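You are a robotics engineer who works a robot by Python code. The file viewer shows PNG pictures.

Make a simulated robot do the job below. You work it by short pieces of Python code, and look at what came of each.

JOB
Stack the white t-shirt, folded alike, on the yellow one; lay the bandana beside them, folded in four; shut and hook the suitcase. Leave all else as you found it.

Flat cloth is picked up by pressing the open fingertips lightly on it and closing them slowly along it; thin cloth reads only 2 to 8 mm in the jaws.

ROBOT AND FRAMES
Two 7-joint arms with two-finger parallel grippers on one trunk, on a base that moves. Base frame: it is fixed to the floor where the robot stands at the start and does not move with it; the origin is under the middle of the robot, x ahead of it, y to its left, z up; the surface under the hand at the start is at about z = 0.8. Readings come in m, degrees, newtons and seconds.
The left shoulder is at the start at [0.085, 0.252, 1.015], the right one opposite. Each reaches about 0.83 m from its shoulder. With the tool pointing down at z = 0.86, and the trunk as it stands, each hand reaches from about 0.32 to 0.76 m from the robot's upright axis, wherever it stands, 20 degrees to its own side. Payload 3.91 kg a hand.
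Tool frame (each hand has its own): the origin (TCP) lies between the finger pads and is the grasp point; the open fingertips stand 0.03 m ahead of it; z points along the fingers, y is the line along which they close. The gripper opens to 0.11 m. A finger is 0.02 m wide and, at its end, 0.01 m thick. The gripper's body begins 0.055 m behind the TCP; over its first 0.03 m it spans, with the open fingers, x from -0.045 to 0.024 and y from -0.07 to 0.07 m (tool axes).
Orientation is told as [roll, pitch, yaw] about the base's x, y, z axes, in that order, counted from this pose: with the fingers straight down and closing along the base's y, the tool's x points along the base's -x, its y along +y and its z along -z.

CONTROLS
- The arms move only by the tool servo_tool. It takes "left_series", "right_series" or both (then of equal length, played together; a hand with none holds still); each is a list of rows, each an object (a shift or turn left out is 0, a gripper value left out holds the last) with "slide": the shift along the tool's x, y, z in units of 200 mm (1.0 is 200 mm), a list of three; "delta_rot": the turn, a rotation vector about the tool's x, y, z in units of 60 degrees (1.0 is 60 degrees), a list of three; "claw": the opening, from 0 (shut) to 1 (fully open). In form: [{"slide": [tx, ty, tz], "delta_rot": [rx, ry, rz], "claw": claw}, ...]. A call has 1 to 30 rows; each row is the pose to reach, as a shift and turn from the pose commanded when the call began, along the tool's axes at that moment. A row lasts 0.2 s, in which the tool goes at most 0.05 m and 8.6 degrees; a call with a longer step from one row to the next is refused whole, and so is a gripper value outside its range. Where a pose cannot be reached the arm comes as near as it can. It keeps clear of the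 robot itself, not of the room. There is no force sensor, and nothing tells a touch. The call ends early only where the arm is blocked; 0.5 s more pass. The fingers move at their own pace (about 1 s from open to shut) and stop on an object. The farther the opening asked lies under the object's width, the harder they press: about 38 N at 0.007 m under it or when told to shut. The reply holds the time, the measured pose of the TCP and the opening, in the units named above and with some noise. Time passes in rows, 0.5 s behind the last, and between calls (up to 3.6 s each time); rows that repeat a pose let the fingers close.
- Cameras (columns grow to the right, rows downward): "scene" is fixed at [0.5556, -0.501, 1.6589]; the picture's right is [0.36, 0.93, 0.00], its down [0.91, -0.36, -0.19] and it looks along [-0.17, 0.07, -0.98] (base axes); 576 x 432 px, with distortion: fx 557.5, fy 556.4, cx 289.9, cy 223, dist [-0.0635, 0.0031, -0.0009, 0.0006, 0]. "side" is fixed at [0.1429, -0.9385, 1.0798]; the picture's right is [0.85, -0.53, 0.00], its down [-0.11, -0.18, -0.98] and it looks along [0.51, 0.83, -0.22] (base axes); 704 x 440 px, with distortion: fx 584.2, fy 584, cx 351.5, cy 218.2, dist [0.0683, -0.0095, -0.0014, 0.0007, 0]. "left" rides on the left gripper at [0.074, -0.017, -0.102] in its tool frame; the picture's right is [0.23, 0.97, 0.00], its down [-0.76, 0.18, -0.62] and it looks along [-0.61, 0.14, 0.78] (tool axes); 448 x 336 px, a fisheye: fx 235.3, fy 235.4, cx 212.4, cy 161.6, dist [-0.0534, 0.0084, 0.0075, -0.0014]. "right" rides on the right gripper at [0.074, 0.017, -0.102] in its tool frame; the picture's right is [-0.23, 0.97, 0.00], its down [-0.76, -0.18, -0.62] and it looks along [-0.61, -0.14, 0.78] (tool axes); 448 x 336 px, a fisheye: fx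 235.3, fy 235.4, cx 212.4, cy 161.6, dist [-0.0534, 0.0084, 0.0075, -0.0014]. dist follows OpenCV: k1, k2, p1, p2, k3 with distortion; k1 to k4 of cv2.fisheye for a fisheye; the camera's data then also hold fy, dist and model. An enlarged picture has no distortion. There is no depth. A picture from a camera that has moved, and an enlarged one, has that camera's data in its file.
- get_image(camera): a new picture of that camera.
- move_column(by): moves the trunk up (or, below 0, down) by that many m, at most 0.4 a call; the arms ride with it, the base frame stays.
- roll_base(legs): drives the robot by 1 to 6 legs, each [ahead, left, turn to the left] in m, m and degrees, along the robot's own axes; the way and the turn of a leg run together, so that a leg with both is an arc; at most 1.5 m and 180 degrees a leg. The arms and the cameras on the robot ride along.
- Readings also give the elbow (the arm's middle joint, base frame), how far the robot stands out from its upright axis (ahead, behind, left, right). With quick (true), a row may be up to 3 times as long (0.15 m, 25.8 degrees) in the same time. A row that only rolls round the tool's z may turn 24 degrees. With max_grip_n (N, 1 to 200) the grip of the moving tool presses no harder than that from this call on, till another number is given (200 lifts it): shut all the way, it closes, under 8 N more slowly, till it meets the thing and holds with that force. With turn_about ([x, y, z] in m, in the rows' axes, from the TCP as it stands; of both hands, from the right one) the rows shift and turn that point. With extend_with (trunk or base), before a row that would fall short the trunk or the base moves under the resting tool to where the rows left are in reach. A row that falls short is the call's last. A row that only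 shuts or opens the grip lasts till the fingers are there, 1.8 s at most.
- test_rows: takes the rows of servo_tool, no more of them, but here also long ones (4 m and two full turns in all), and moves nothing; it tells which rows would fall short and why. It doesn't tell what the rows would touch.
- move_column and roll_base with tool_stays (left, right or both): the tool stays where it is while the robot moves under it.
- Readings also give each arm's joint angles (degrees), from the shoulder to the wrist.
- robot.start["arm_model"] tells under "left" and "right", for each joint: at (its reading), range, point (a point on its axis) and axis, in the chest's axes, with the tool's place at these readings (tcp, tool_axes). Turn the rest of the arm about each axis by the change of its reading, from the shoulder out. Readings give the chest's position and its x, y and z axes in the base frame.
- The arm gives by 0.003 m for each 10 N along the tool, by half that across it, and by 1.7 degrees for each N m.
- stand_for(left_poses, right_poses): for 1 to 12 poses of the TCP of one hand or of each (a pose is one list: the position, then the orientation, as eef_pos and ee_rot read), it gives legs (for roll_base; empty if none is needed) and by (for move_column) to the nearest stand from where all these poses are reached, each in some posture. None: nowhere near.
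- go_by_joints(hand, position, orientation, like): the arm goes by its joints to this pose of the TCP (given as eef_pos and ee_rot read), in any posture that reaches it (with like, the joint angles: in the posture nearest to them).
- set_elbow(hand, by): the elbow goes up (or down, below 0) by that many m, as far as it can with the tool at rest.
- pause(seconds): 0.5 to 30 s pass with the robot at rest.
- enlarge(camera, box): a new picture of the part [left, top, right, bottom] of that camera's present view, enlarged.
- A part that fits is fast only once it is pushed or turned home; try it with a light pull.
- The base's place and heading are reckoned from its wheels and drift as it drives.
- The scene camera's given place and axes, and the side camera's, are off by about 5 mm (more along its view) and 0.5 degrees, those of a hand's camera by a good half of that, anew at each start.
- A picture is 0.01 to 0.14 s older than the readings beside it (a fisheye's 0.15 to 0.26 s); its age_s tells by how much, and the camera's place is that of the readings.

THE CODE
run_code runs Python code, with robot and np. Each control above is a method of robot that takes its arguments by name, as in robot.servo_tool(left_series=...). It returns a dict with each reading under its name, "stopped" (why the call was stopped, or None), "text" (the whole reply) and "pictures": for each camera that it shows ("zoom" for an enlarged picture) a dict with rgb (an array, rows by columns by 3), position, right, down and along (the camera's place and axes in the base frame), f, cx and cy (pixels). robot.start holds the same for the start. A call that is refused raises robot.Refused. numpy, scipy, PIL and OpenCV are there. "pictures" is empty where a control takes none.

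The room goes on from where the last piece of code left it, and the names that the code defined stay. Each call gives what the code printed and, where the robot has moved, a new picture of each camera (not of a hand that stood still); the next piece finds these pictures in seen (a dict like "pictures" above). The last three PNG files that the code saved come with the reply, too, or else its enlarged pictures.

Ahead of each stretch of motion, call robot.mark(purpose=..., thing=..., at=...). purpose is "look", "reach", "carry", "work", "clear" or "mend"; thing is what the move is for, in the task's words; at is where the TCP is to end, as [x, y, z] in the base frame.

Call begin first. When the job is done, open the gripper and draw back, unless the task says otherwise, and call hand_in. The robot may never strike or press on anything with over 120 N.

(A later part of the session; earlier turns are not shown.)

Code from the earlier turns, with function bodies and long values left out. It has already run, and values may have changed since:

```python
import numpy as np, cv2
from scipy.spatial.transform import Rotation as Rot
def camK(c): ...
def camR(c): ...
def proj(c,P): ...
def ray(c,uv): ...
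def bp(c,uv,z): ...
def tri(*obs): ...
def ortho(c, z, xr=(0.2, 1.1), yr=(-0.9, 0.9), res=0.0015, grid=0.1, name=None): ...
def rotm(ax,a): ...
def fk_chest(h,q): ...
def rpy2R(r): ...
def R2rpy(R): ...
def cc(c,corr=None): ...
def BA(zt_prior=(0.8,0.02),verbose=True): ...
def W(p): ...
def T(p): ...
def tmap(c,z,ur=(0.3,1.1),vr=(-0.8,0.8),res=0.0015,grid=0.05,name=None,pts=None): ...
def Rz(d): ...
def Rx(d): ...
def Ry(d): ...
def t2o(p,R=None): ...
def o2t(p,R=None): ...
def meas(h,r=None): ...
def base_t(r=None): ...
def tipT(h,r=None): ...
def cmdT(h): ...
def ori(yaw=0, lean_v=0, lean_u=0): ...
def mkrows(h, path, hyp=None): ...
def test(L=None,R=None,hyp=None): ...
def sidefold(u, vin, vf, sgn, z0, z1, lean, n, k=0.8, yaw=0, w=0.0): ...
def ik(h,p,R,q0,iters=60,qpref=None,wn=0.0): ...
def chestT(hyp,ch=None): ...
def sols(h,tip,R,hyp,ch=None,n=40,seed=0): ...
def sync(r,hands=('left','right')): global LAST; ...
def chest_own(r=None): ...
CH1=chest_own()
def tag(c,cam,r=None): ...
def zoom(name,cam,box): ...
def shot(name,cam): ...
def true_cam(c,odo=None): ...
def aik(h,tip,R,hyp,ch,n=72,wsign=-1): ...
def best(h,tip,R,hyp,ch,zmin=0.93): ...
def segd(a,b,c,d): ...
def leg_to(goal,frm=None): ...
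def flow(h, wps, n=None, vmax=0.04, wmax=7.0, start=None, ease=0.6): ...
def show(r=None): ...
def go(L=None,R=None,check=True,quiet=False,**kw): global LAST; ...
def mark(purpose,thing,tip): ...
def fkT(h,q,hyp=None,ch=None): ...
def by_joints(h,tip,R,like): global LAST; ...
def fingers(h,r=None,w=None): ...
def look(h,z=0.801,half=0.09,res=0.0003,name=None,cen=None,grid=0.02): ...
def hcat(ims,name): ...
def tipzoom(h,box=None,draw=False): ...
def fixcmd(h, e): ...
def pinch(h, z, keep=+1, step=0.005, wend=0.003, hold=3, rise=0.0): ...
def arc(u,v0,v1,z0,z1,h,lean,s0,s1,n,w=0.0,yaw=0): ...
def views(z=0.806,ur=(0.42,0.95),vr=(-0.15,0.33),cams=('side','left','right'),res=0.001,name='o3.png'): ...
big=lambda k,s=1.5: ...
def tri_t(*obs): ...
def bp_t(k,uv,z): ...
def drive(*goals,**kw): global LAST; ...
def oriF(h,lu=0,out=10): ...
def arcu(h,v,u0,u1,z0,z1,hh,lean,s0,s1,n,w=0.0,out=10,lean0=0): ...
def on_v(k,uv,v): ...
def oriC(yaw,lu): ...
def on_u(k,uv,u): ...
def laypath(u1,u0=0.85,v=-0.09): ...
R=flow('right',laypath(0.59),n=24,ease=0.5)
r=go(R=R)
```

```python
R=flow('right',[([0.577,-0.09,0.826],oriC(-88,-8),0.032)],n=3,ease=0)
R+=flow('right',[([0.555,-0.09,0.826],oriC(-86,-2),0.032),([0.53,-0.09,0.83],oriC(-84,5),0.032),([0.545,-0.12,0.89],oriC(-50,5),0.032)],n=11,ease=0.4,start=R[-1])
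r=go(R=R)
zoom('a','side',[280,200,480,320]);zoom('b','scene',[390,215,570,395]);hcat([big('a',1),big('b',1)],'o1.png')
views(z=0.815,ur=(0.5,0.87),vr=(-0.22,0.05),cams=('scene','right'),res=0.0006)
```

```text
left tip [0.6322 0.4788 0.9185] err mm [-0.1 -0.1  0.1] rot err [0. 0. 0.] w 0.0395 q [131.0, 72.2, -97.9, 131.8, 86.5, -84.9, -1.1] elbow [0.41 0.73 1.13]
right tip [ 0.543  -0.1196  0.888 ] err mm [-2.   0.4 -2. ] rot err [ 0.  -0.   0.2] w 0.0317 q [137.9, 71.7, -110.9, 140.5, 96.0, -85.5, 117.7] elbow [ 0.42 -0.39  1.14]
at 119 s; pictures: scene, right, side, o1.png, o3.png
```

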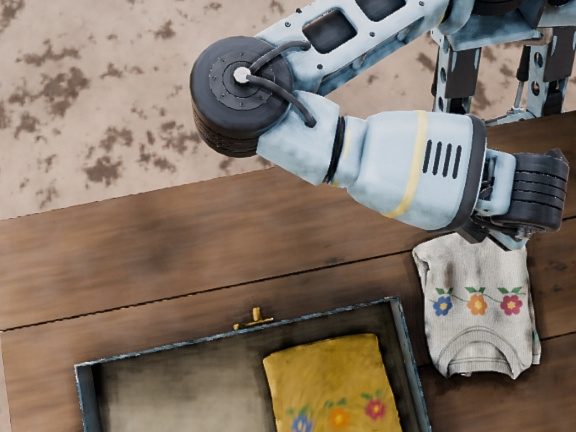

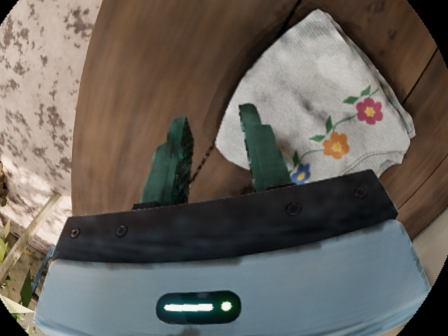

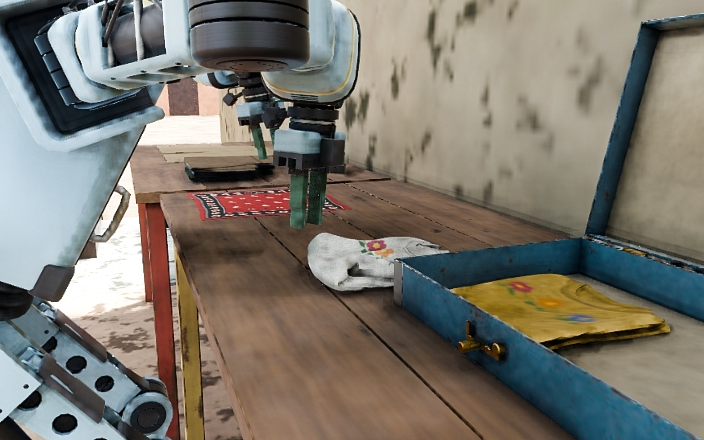

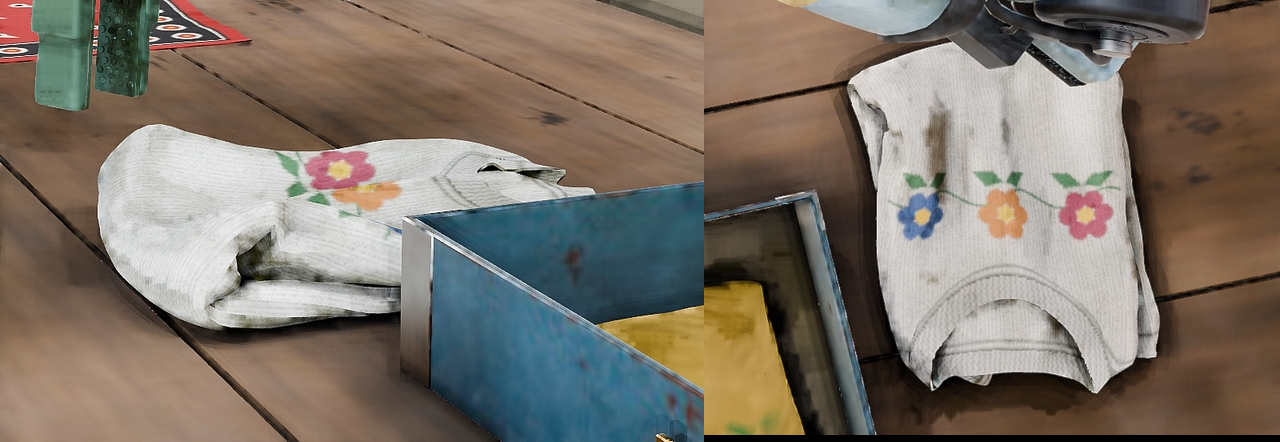

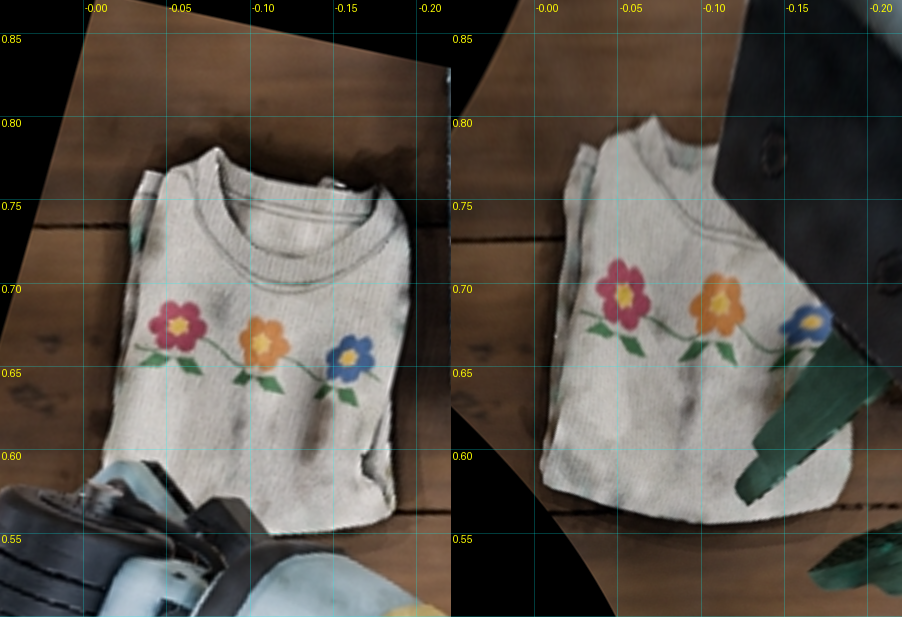

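```python
def oriG(h,lu,out=8,dyaw=0): return Rz(dyaw)@oriF(h,lu,out)
for u0 in(0.1,0.13,0.16):
    hyp=np.array([u0,-0.097,-4]);print(u0,[round(best(h,p,oriG(h,-33,8,-4),hyp,CH1)[0]) for h,p in(('left',[0.585,-0.033,0.815]),('right',[0.575,-0.162,0.815]),('left',[0.56,-0.033,0.86]))],[round(best(h,p,oriG(h,-5,8,-4),hyp,CH1)[0]) for h,p in(('left',[0.68,-0.033,1.1]),)])
mark('reach','white t-shirt',[0.585,-0.033,0.815])
r=drive([0.13,-0.097,-4]);sync(r)
L=flow('left',[([0.555,0.03,0.89],oriG('left',-25,8,-4),0.055),([0.555,-0.03,0.865],oriG('left',-33,8,-4),0.055)],n=18)
R=flow('right',[([0.49,-0.27,0.91],ori(20,-5,-15),0.055),([0.545,-0.165,0.865],oriG('right',-33,8,-4),0.055)],n=22,ease=0.4)
print(max(np.degrees(Rot.from_matrix(a[1].T@b[1]).magnitude()) for a,b in zip(R[:-1],R[1:])))
r=go(L,R)
hcat([tipzoom('left',[60,0,400,220]),tipzoom('right',[40,0,380,220])],'o2.png')
views(z=0.815,ur=(0.5,0.87),vr=(-0.22,0.05),cams=('scene','left','right'),res=0.0006)
```

```text
0.1 [16, 23, 9] [23]
0.13 [11, 18, 4] [24]
0.16 [6, 13, -99] [23]
None [] base [ 0.1296 -0.1004 -4.1   ]
left tip [0.5719 0.1802 0.9183] err mm [-1.4 -0.1 -0.2] rot err [ 0.  -0.1  0.1] w 0.0395 q [131.0, 72.1, -97.9, 131.8, 86.4, -84.9, -1.1] elbow [0.37 0.45 1.13]
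right tip [ 0.4356 -0.4096  0.8886] err mm [-1.6 -0.1 -1.4] rot err [-0.  -0.2  0.2] w 0.0317 q [137.9, 71.6, -110.9, 140.5, 95.9, -85.5, 117.8] elbow [ 0.29 -0.67  1.14]
7.8343599346932
left tip [ 0.5547 -0.0298  0.8661] err mm [-0.3  0.2  1.1] rot err [-0.2 -0.2 -0.2] w 0.0548 q [118.5, 36.0, -104.0, 142.0, 44.3, -85.4, 23.0] elbow [0.52 0.3  1.1 ]
right tip [ 0.5443 -0.1644  0.8648] err mm [-0.7  0.6 -0.2] rot err [-0.1  0.1 -0.1] w 0.055 q [135.2, 16.7, -116.9, 135.1, 51.6, -75.5, 40.6] elbow [ 0.5  -0.44  1.19]
at 126 s; pictures: scene, right, left, side, o2.png, o3.png
```

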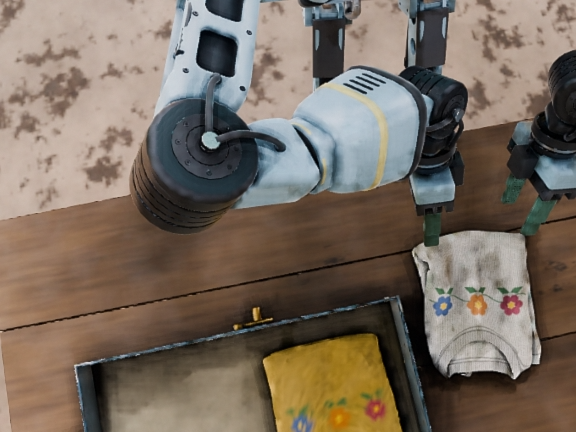

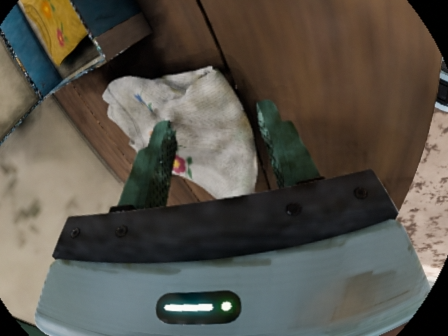

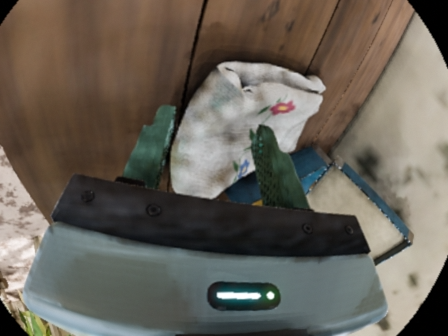

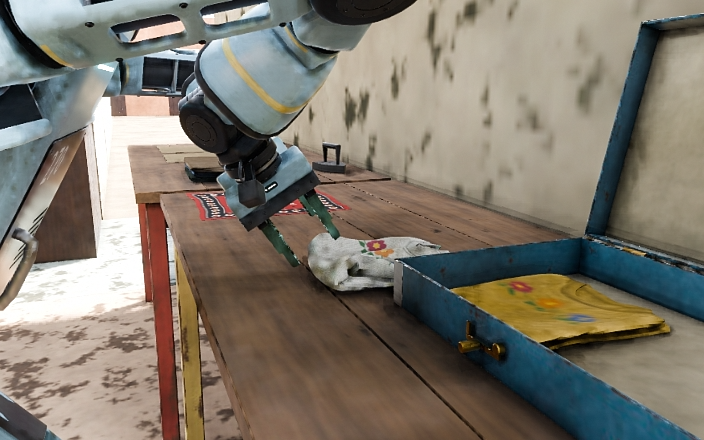

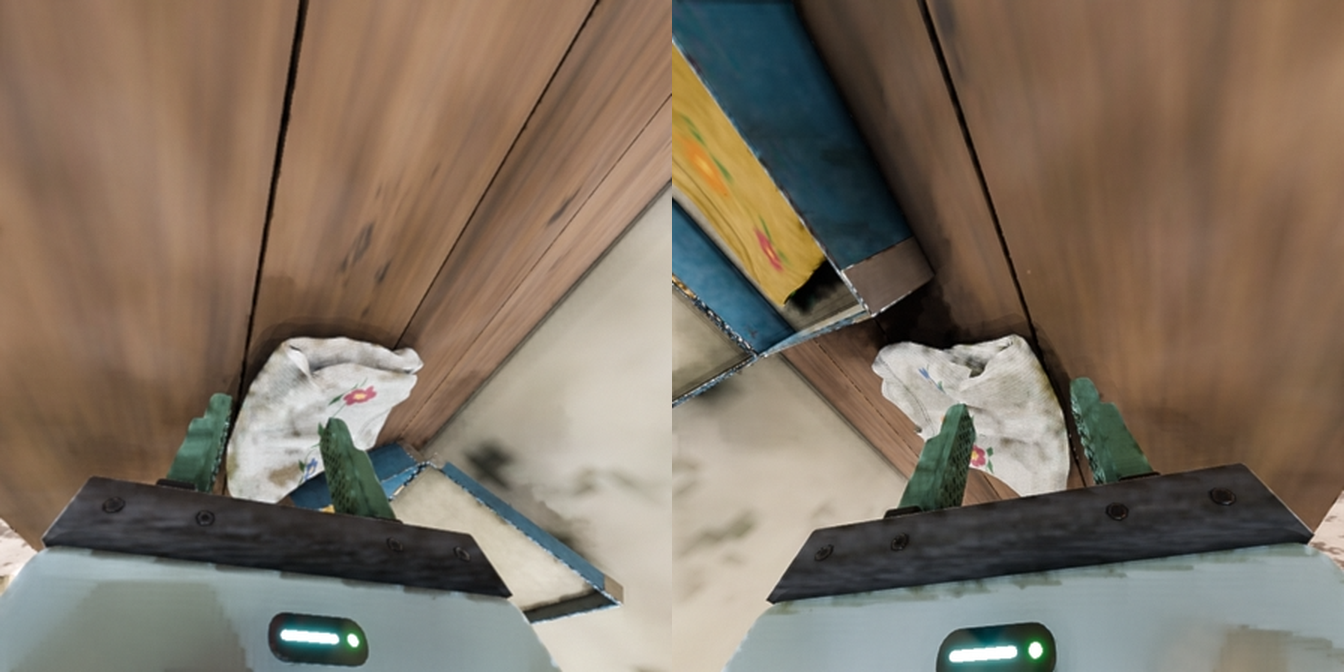

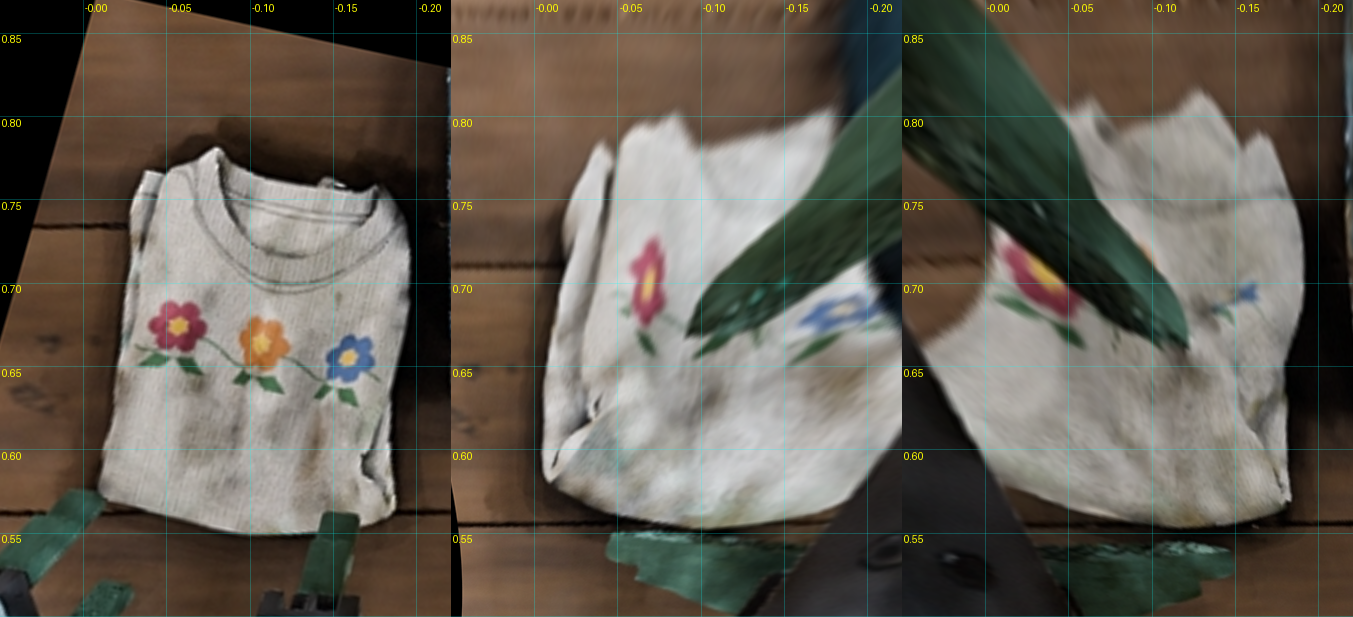

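```python
zoom('a','left',[165,50,285,170]);zoom('b','right',[150,50,270,170]);zoom('c','side',[295,220,405,300]);zoom('d','scene',[400,215,545,310])
hcat([big('a',1.4),big('b',1.4)],'o1.png');hcat([big('c',1),big('d',1)],'o2.png')
print(on_v('c',[[175,70]],-0.03),on_v('c',[[330,210],[250,385]],-0.172))
```

```text
[[ 0.5872 -0.03    0.8518]] [[ 0.5818 -0.172   0.8493]
 [ 0.5602 -0.172   0.806 ]]
at 126 s; pictures: o1.png, o2.png
```

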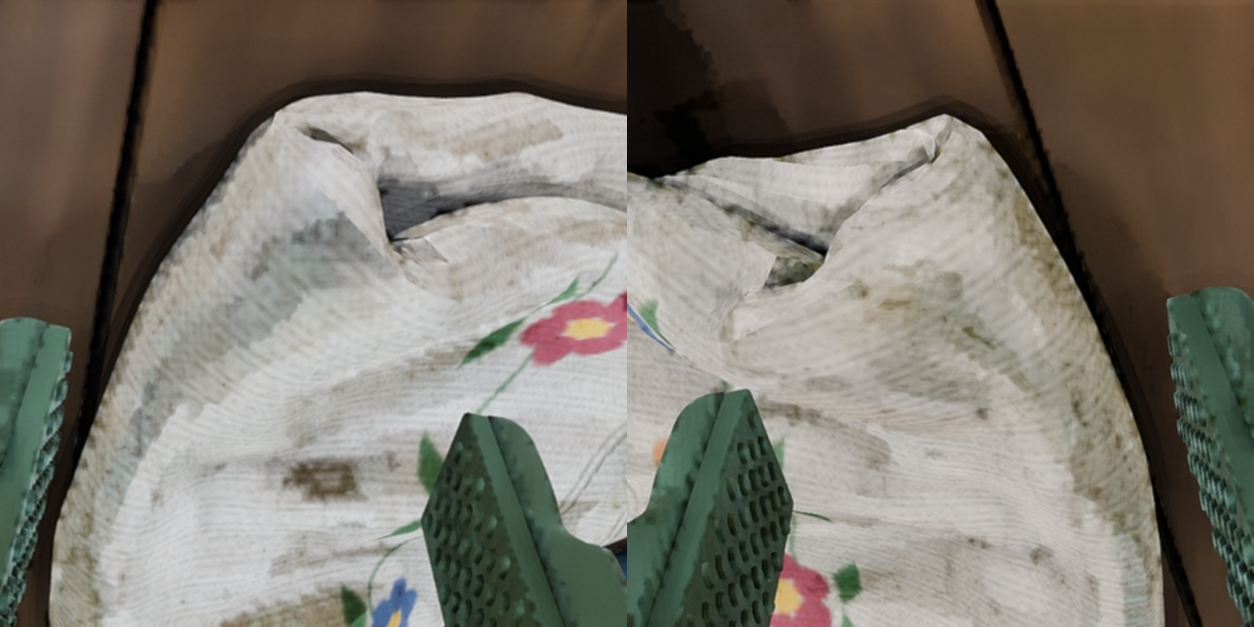

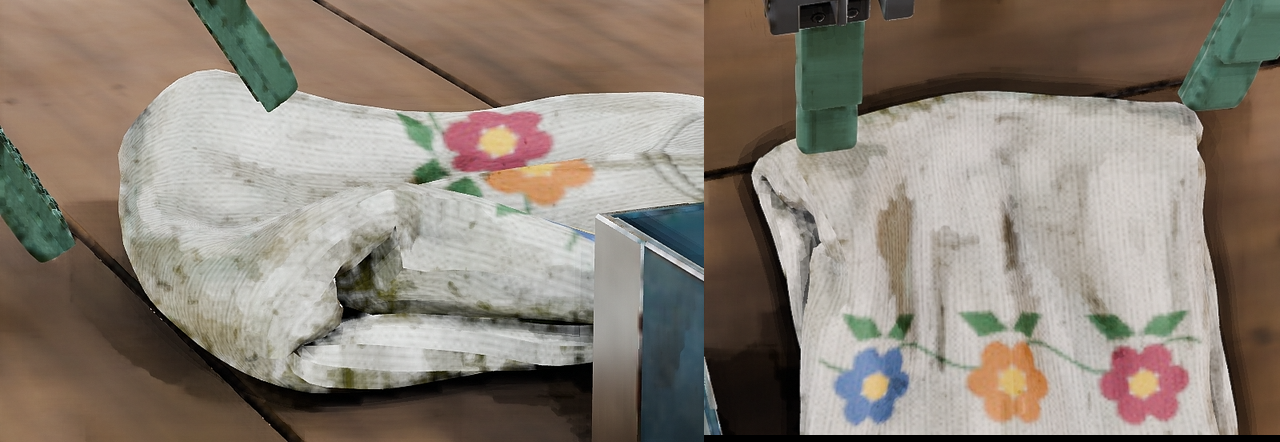

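```python
G={'left':np.array([0.598,-0.031,0.825]),'right':np.array([0.586,-0.161,0.825])};P={}
for h in G:
    Rm=oriG(h,-33,8,-4)
    P[h]=flow(h,[(G[h]-0.025*Rm[:,2],Rm,0.06),(G[h],Rm,0.06)],n=6,ease=1)
r=go(P['left'],P['right'])
zoom('a','left',[130,40,310,200]);zoom('b','right',[130,40,310,200]);zoom('c','side',[295,220,405,300]);hcat([big('a',1),big('b',1),big('c',1)],'o1.png')
```

```text
left tip [ 0.5976 -0.0301  0.8244] err mm [-0.4  0.9 -0.6] rot err [-0.1 -0.2 -0.2] w 0.0598 q [114.3, 36.6, -106.5, 132.6, 39.1, -78.1, 17.6] elbow [0.51 0.3  1.07]
right tip [ 0.5865 -0.1609  0.8263] err mm [0.5 0.1 1.3] rot err [-0.1  0.1  0. ] w 0.0599 q [130.7, 16.0, -121.0, 125.9, 46.7, -69.8, 36.6] elbow [ 0.5  -0.45  1.16]
at 129 s; pictures: scene, right, left, side, o1.png
```

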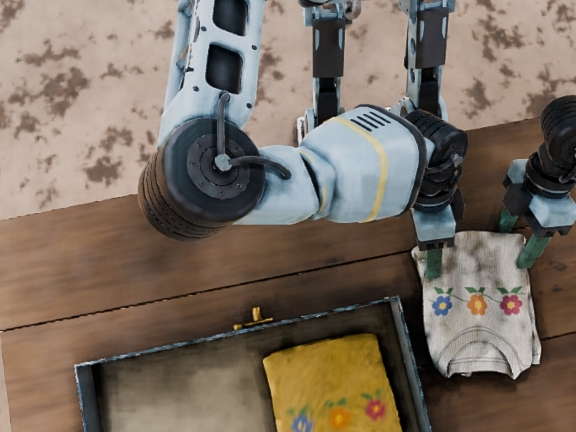

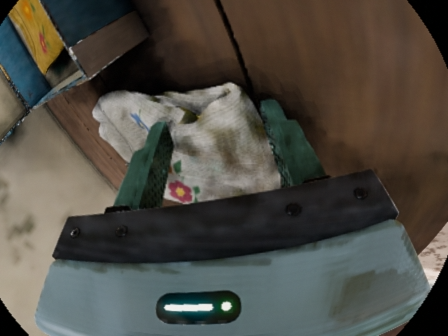

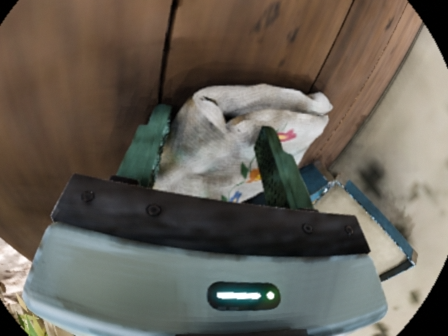

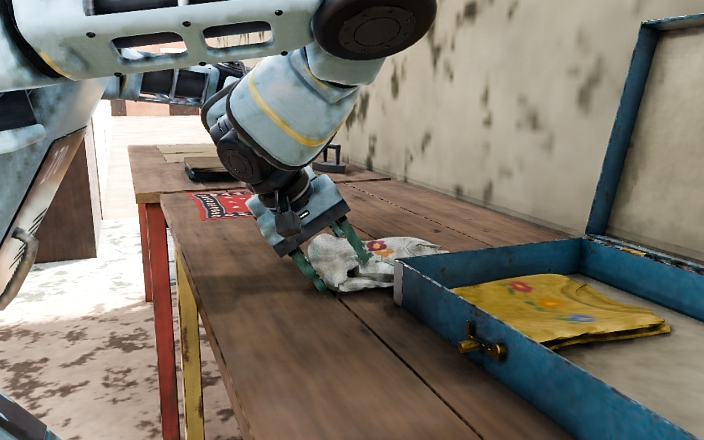

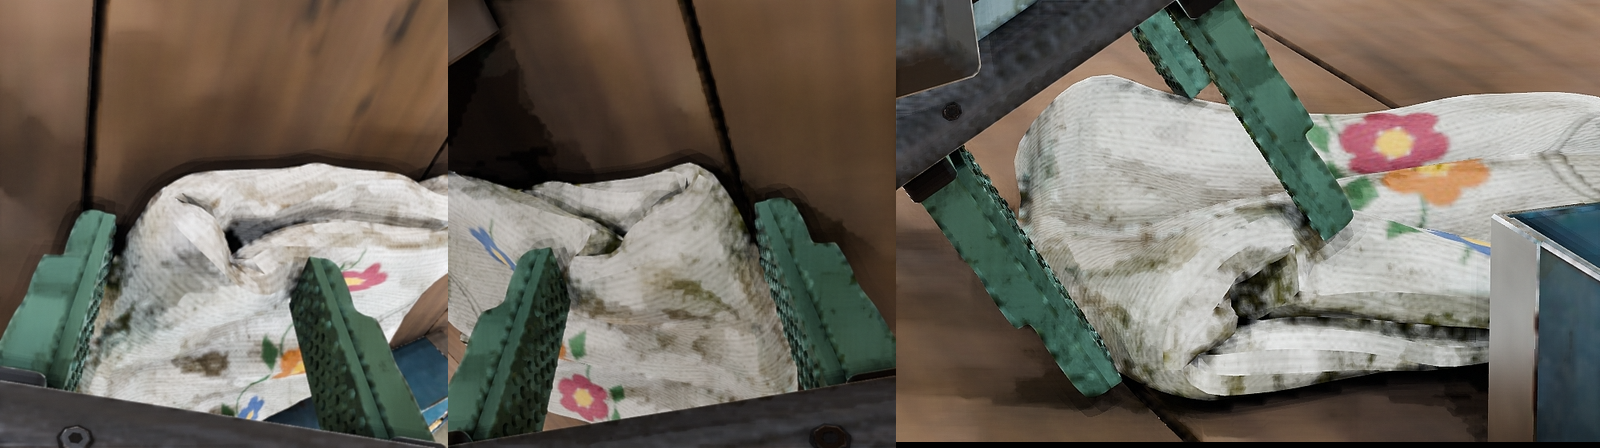

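```python
mark('carry','white t-shirt',[0.70,-0.348,0.84])
for h in G:
    Rm=oriG(h,-33,8,-4);P[h]=[]
    for w in np.arange(0.054,-0.001,-0.006):
        w=max(float(w),0.0);P[h].append((G[h]+[np.interp(w,[0.01,0.06],[-0.003,0]),0,np.interp(w,[0.02,0.04,0.06],[-0.008,-0.005,0])],Rm,w))
    P[h]+=[P[h][-1]]*2
r=go(P['left'],P['right'])
zoom('a','left',[130,40,310,200]);zoom('b','right',[130,40,310,200]);zoom('c','side',[295,220,405,300]);hcat([big('a',1),big('b',1),big('c',1)],'o1.png')
```

```text
left tip [ 0.5942 -0.0304  0.8186] err mm [-0.8  0.6  1.6] rot err [-0.1  0.2 -0.1] w 0.0085 q [114.1, 36.1, -107.8, 132.5, 38.2, -77.8, 18.8] elbow [0.51 0.3  1.08]
right tip [ 0.5827 -0.1594  0.8183] err mm [-0.3  1.6  1.3] rot err [-0.1  0.1  0. ] w 0.008 q [129.6, 15.5, -121.4, 125.8, 45.3, -70.3, 37.5] elbow [ 0.51 -0.44  1.15]
at 137 s; pictures: scene, right, left, side, o1.png
```

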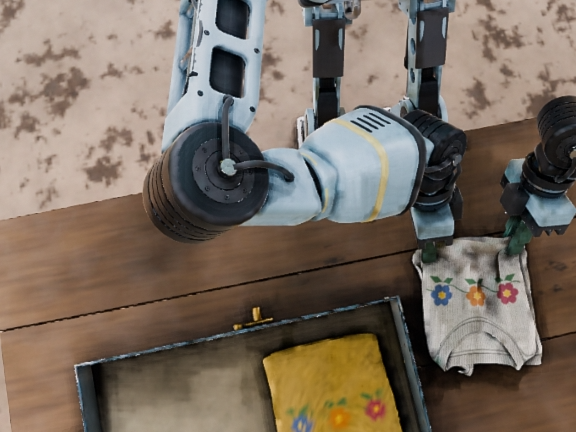

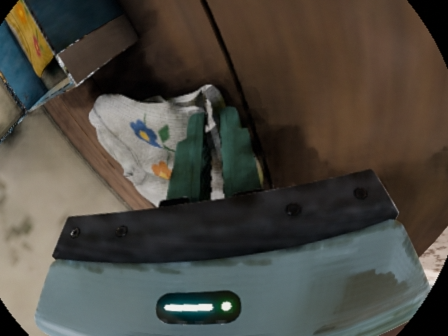

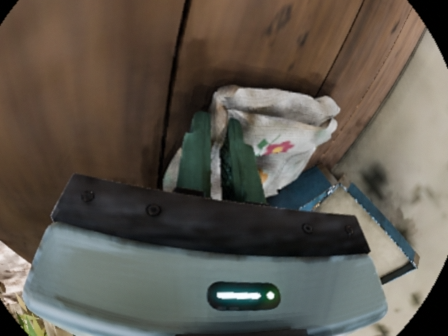

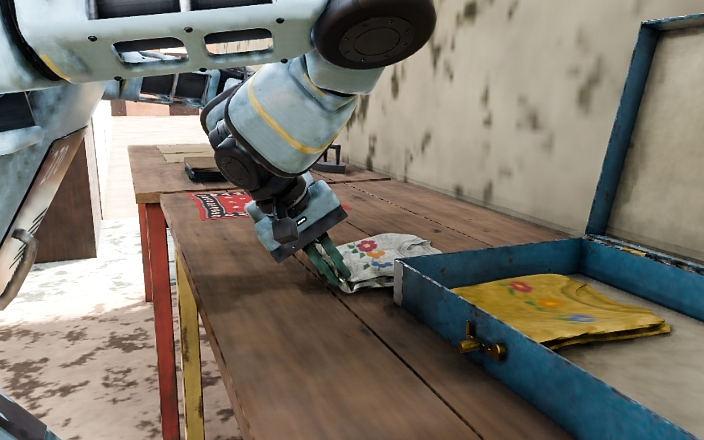

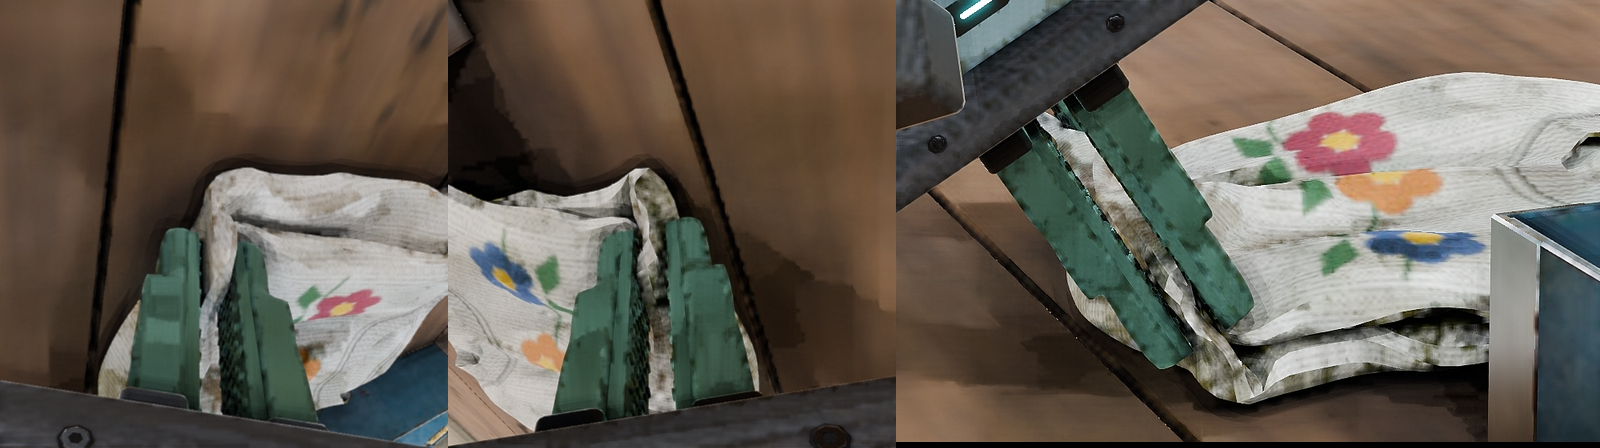

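```python
for h,s in(('left',1),('right',-1)):
    g=cmdT(h)[0];d=Rz(-4)
    P[h]=flow(h,[(g+d@[0.012,0.001*s,0.06],oriG(h,-30,8,-4),0.0),(g+d@[0.05,0.002*s,0.16],oriG(h,-20,8,-4),0.0),(g+d@[0.10,0.003*s,0.265],oriG(h,-8,8,-4),0.0)],n=16)
r=go(P['left'],P['right'])
zoom('a','left',[60,0,400,220]);zoom('b','right',[40,0,380,220]);zoom('c','side',[290,40,550,290]);hcat([big('a',1),big('b',1),big('c',1)],'o1.png')
```

```text
left tip [ 0.6947 -0.0341  1.0824] err mm [-0.3  0.9  0.4] rot err [-0.1 -0.1  0.2] w 0.0084 q [138.7, 27.6, -85.8, 86.6, 103.6, -93.1, -28.0] elbow [0.52 0.25 1.22]
right tip [ 0.6829 -0.17    1.0815] err mm [ 0.4  0.9 -0.5] rot err [ 0.2 -0.   0.1] w 0.0077 q [146.9, 17.5, -98.1, 81.5, 112.6, -83.8, -26.1] elbow [ 0.47 -0.45  1.26]
at 141 s; pictures: scene, right, left, side, o1.png
```

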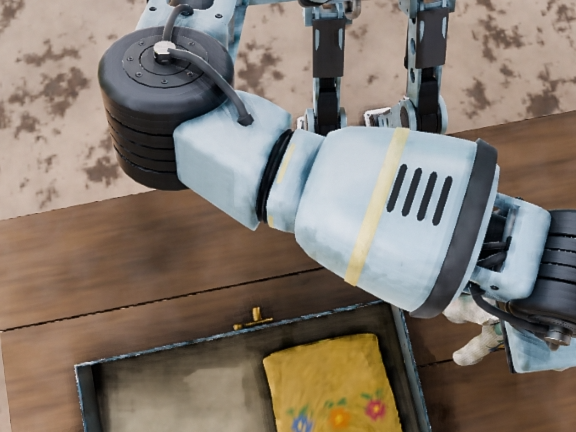

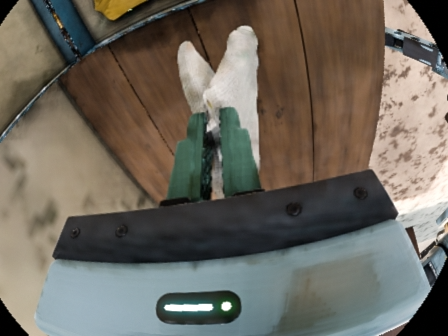

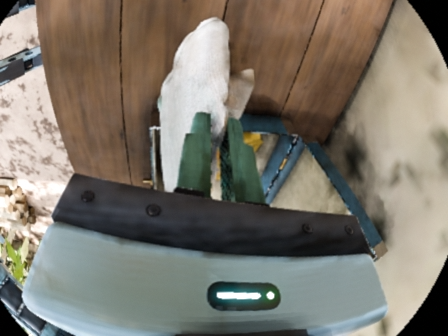

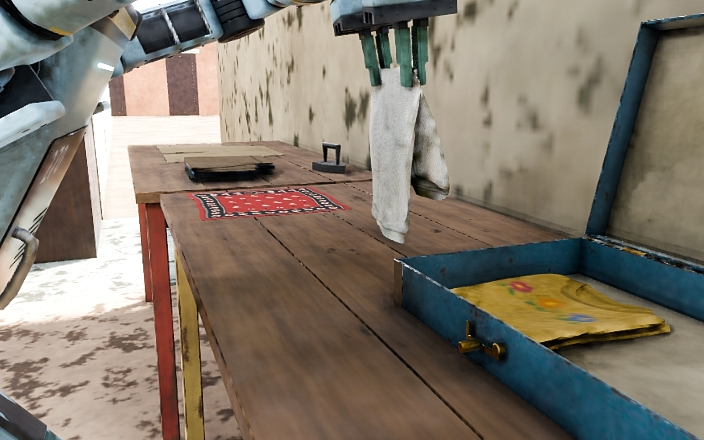

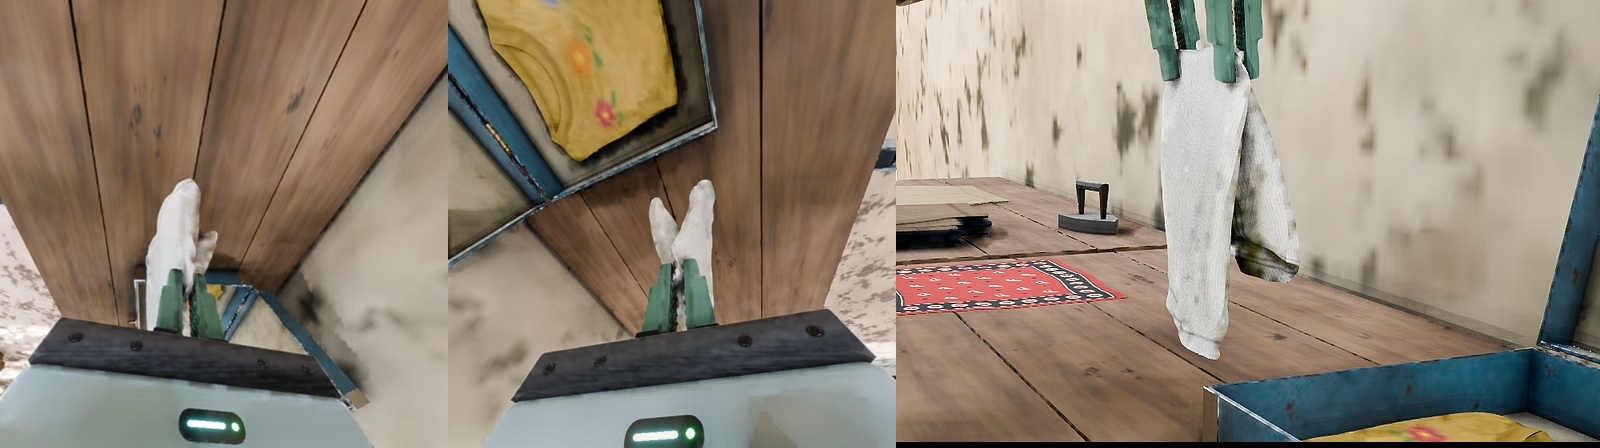

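```python
print(on_v('c',[[310,358],[275,325],[385,282],[340,270],[330,80]],-0.19))
for h in G:
    g,Rm,w=cmdT(h);P[h]=flow(h,[(g+[0.005,0,0.028],Rm,0.0)],n=3)
r=go(P['left'],P['right'],quiet=True)
r=drive([0.24,-0.346,1.2]);sync(r)
zoom('a','left',[60,0,400,220]);zoom('b','right',[40,0,380,220]);zoom('c','side',[430,30,704,330]);hcat([big('a',1),big('b',1),big('c',1)],'o1.png')
views(z=0.82,ur=(0.6,0.97),vr=(-0.5,-0.2),cams=('left','right'),res=0.0007)
```

```text
[[ 0.6484 -0.19    0.8687]
 [ 0.6185 -0.19    0.8977]
 [ 0.7129 -0.19    0.9244]
 [ 0.6729 -0.19    0.9367]
 [ 0.6614 -0.19    1.0802]]
None [] base [ 0.2465 -0.342   1.9   ]
left tip [ 0.8002 -0.2203  1.1105] err mm [-6.6 -2.5  0.5] rot err [ 0.  -0.2  0.2] w 0.0084 q [140.7, 25.8, -84.4, 82.1, 104.8, -96.0, -30.0] elbow [0.59 0.04 1.23]
right tip [ 0.8007 -0.3549  1.1095] err mm [-8.  -0.6 -0.5] rot err [ 0.1  0.1 -0.2] w 0.0077 q [149.4, 15.8, -97.8, 76.8, 115.0, -86.5, -28.6] elbow [ 0.61 -0.64  1.27]
at 148 s; pictures: scene, right, left, side, o1.png, o3.png
```

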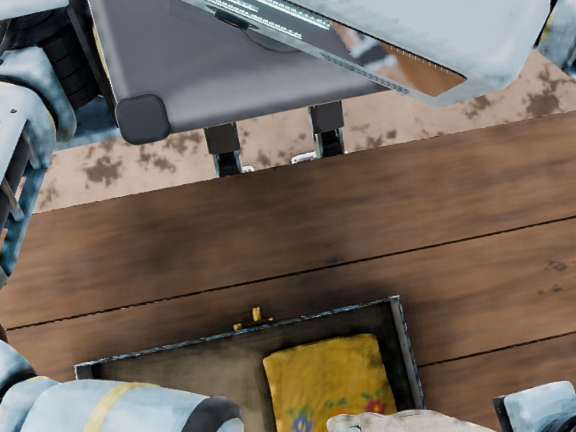

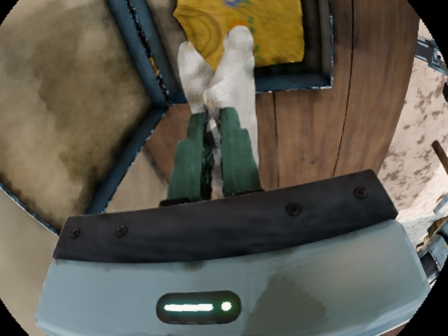

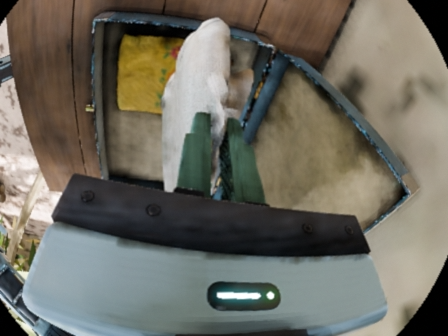

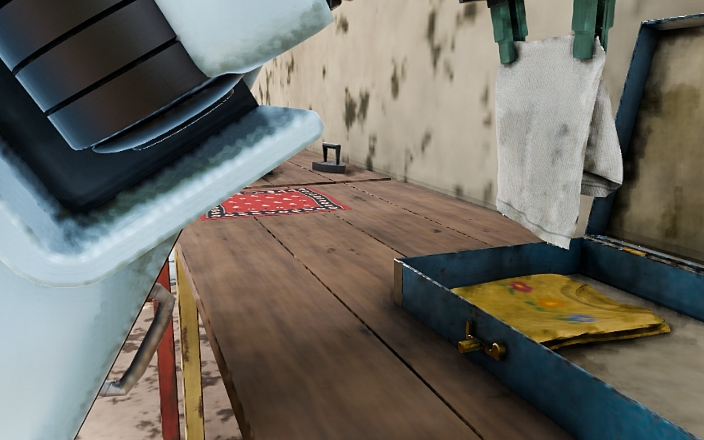

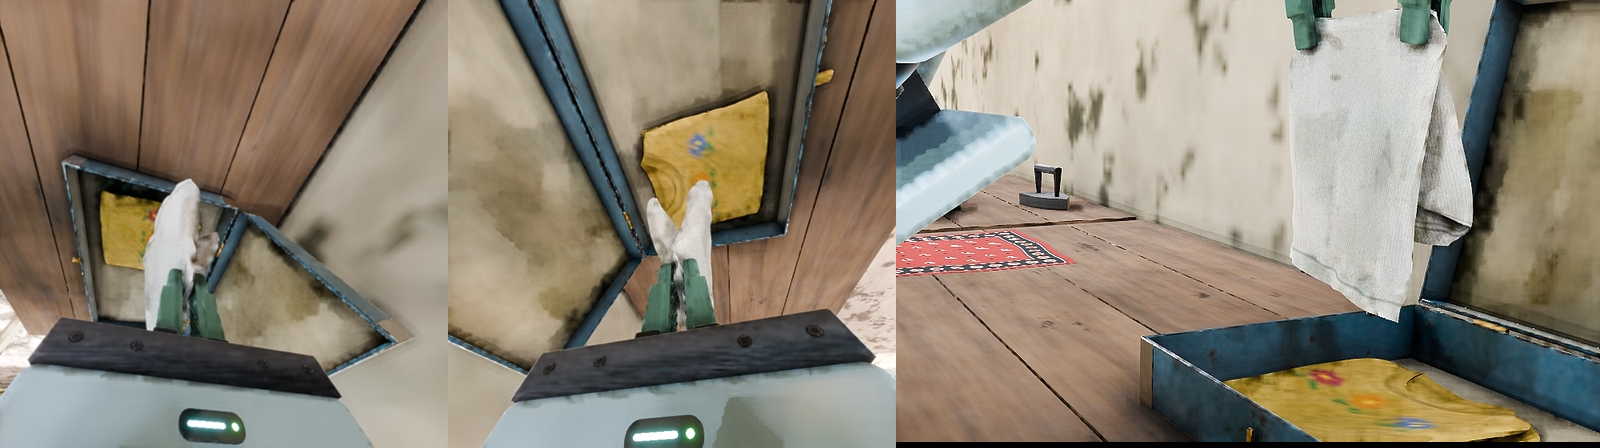

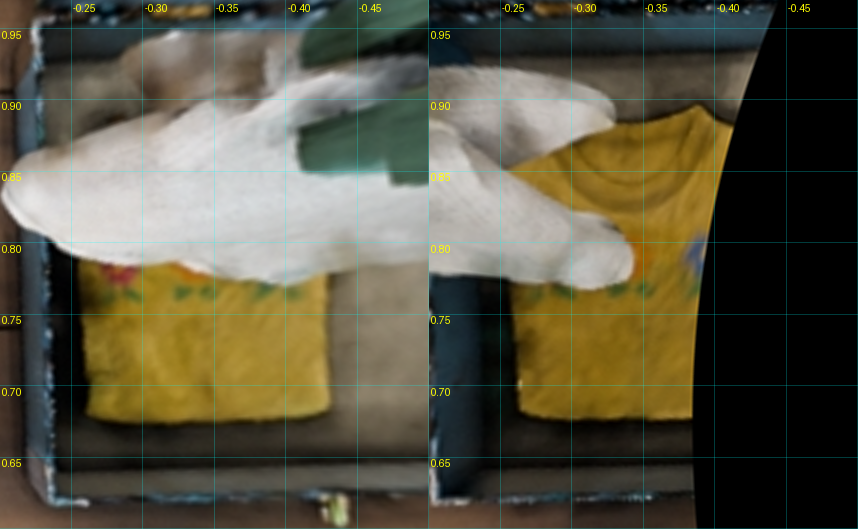

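```python
VC=-0.3455;HW=0.0675
def two(wps,n,ease=0.5,w=0.0):
    out={}
    for h,s in(('left',1),('right',-1)):
        out[h]=flow(h,[([p[0],VC+s*HW,p[1]],oriG(h,p[2],8,0),p[3] if len(p)>3 else w) for p in wps],n=n,ease=ease)
    return out['left'],out['right']
L,R=two([(0.85,1.10,-8),(0.896,1.05,-8),(0.895,1.026,-8),(0.85,1.003,-10),(0.80,0.96,-12)],22)
r=go(L,R)
zoom('a','left',[60,0,400,220]);zoom('b','right',[40,0,380,220]);zoom('c','side',[450,140,704,360]);hcat([big('a',1),big('b',1),big('c',1)],'o1.png')
```

```text
left tip [ 0.8    -0.2753  0.9599] err mm [ 0.   2.7 -0.1] rot err [-0.1  0.2 -0.2] w 0.0084 q [128.7, 23.3, -92.1, 93.7, 90.8, -79.4, -20.3] elbow [0.61 0.03 1.16]
right tip [ 0.8017 -0.4108  0.9599] err mm [ 1.7  2.2 -0.1] rot err [0.2 0.1 0.1] w 0.0077 q [140.3, 28.5, -107.2, 98.6, 99.1, -69.2, -19.2] elbow [ 0.61 -0.71  1.21]
at 153 s; pictures: scene, right, left, side, o1.png
```

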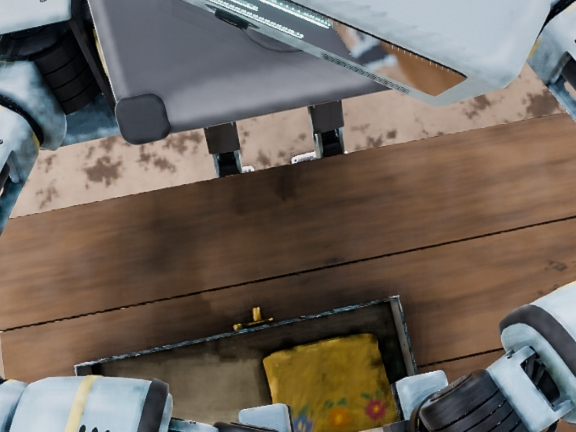

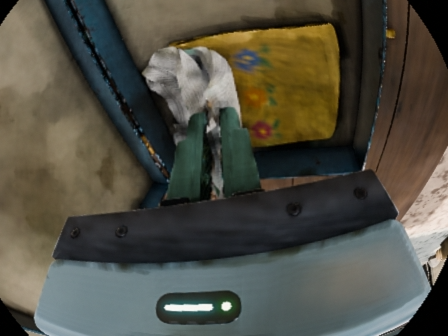

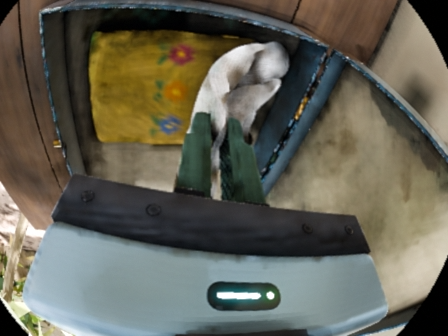

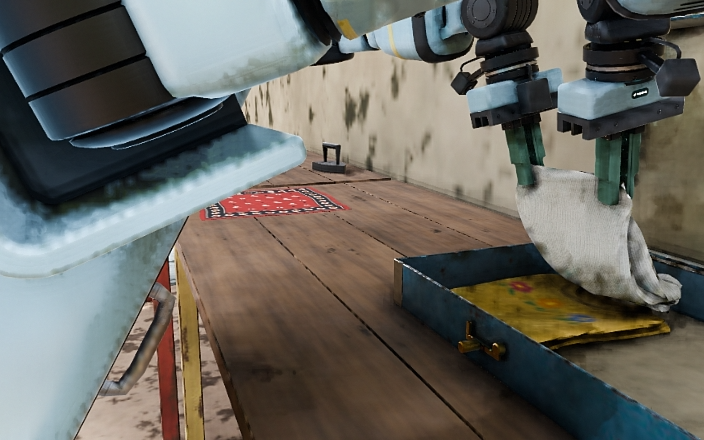

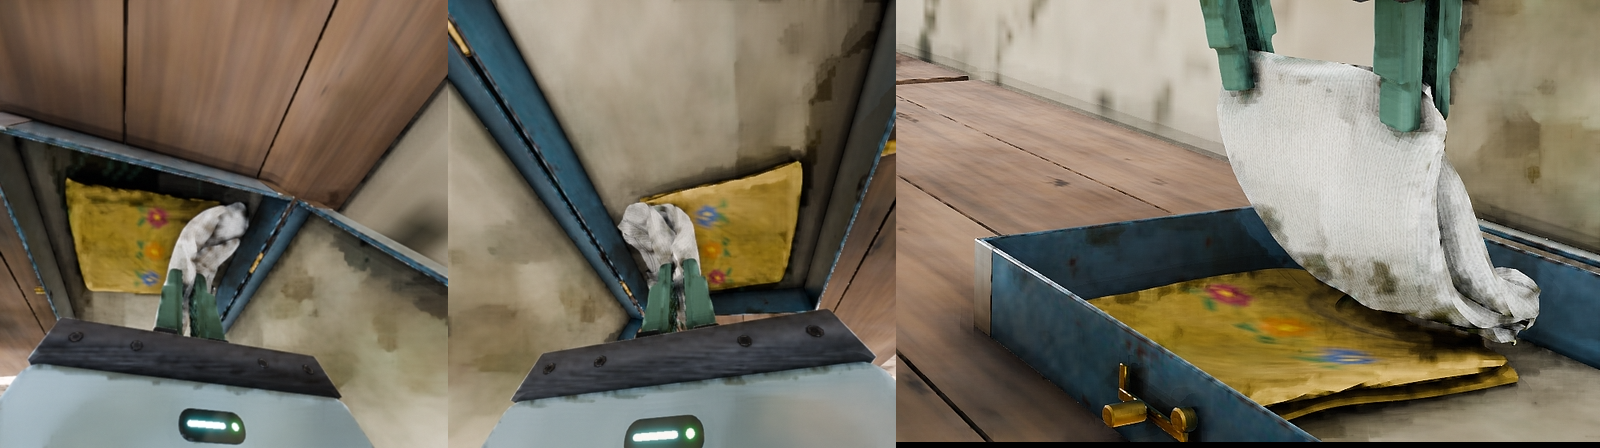

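```python
zoom('a','left',[190,20,310,150]);zoom('b','right',[125,30,255,150]);zoom('c','side',[590,230,704,340]);hcat([big('a',1.2),big('b',1.2)],'o1.png');big('c',1.2).save('o2.png')
views(z=0.82,ur=(0.6,0.97),vr=(-0.5,-0.2),cams=('left','right'),res=0.0007)
```

```text
at 153 s; pictures: o1.png, o2.png, o3.png
```

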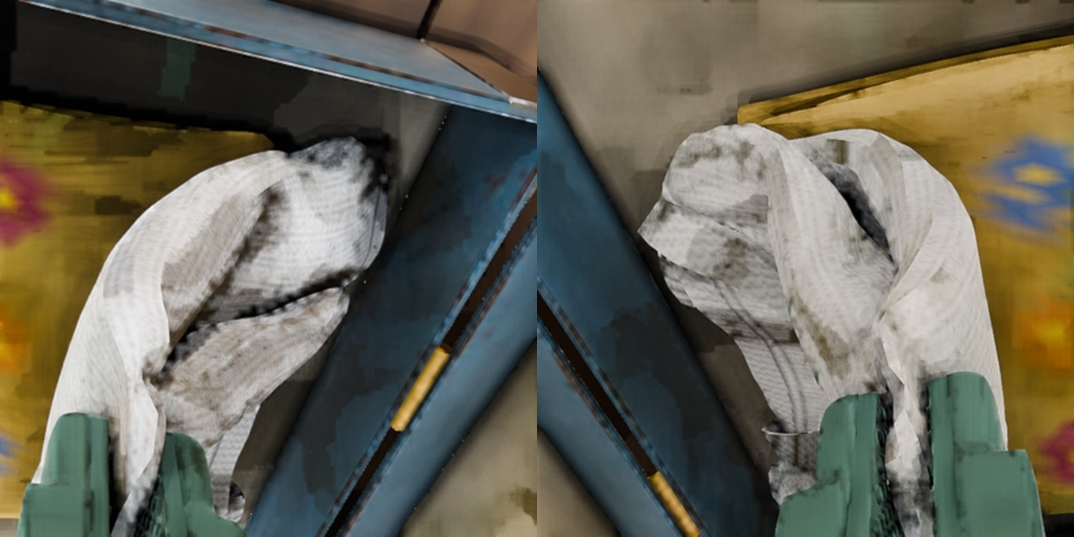

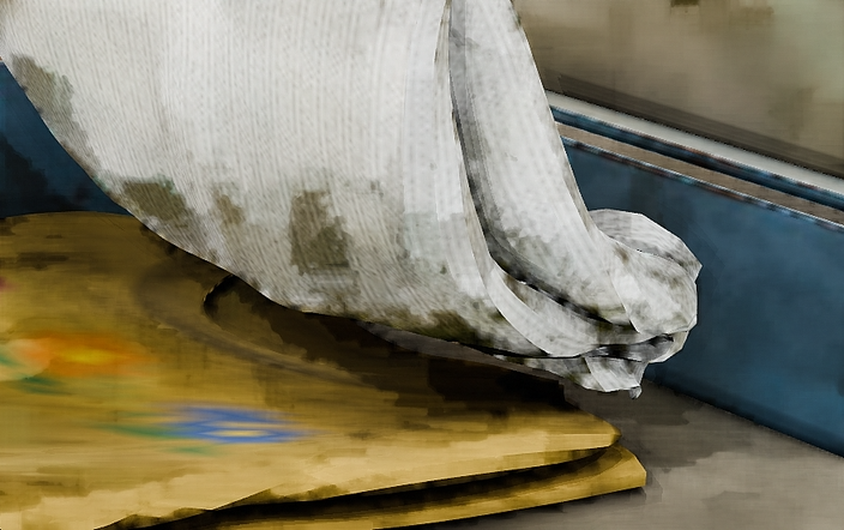

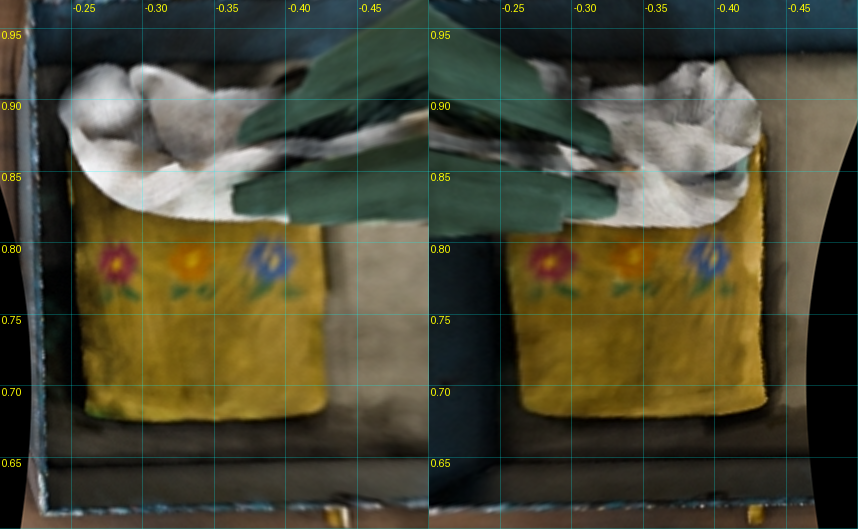

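```python
VC=-0.347
L,R=two([(0.757,0.943,-14),(0.722,0.912,-16),(0.708,0.878,-16),(0.708,0.853,-14)],13)
r=go(L,R)
zoom('a','left',[60,0,400,220]);zoom('b','right',[40,0,380,220]);zoom('c','side',[440,190,704,360]);hcat([big('a',1),big('b',1),big('c',1)],'o1.png')
views(z=0.835,ur=(0.6,0.97),vr=(-0.5,-0.2),cams=('left','right'),res=0.0007)
```

```text
left tip [ 0.7079 -0.2779  0.8537] err mm [-0.1  1.6  0.7] rot err [-0.  -0.  -0.5] w 0.0084 q [121.5, 27.8, -100.9, 116.6, 73.2, -72.0, 0.9] elbow [0.61 0.05 1.11]
right tip [ 0.7096 -0.4135  0.8534] err mm [1.6 1.  0.4] rot err [ 0.1 -0.3 -0. ] w 0.0077 q [134.2, 31.1, -115.6, 121.3, 76.1, -61.0, 6.9] elbow [ 0.62 -0.73  1.18]
at 156 s; pictures: scene, right, left, side, o1.png, o3.png
```

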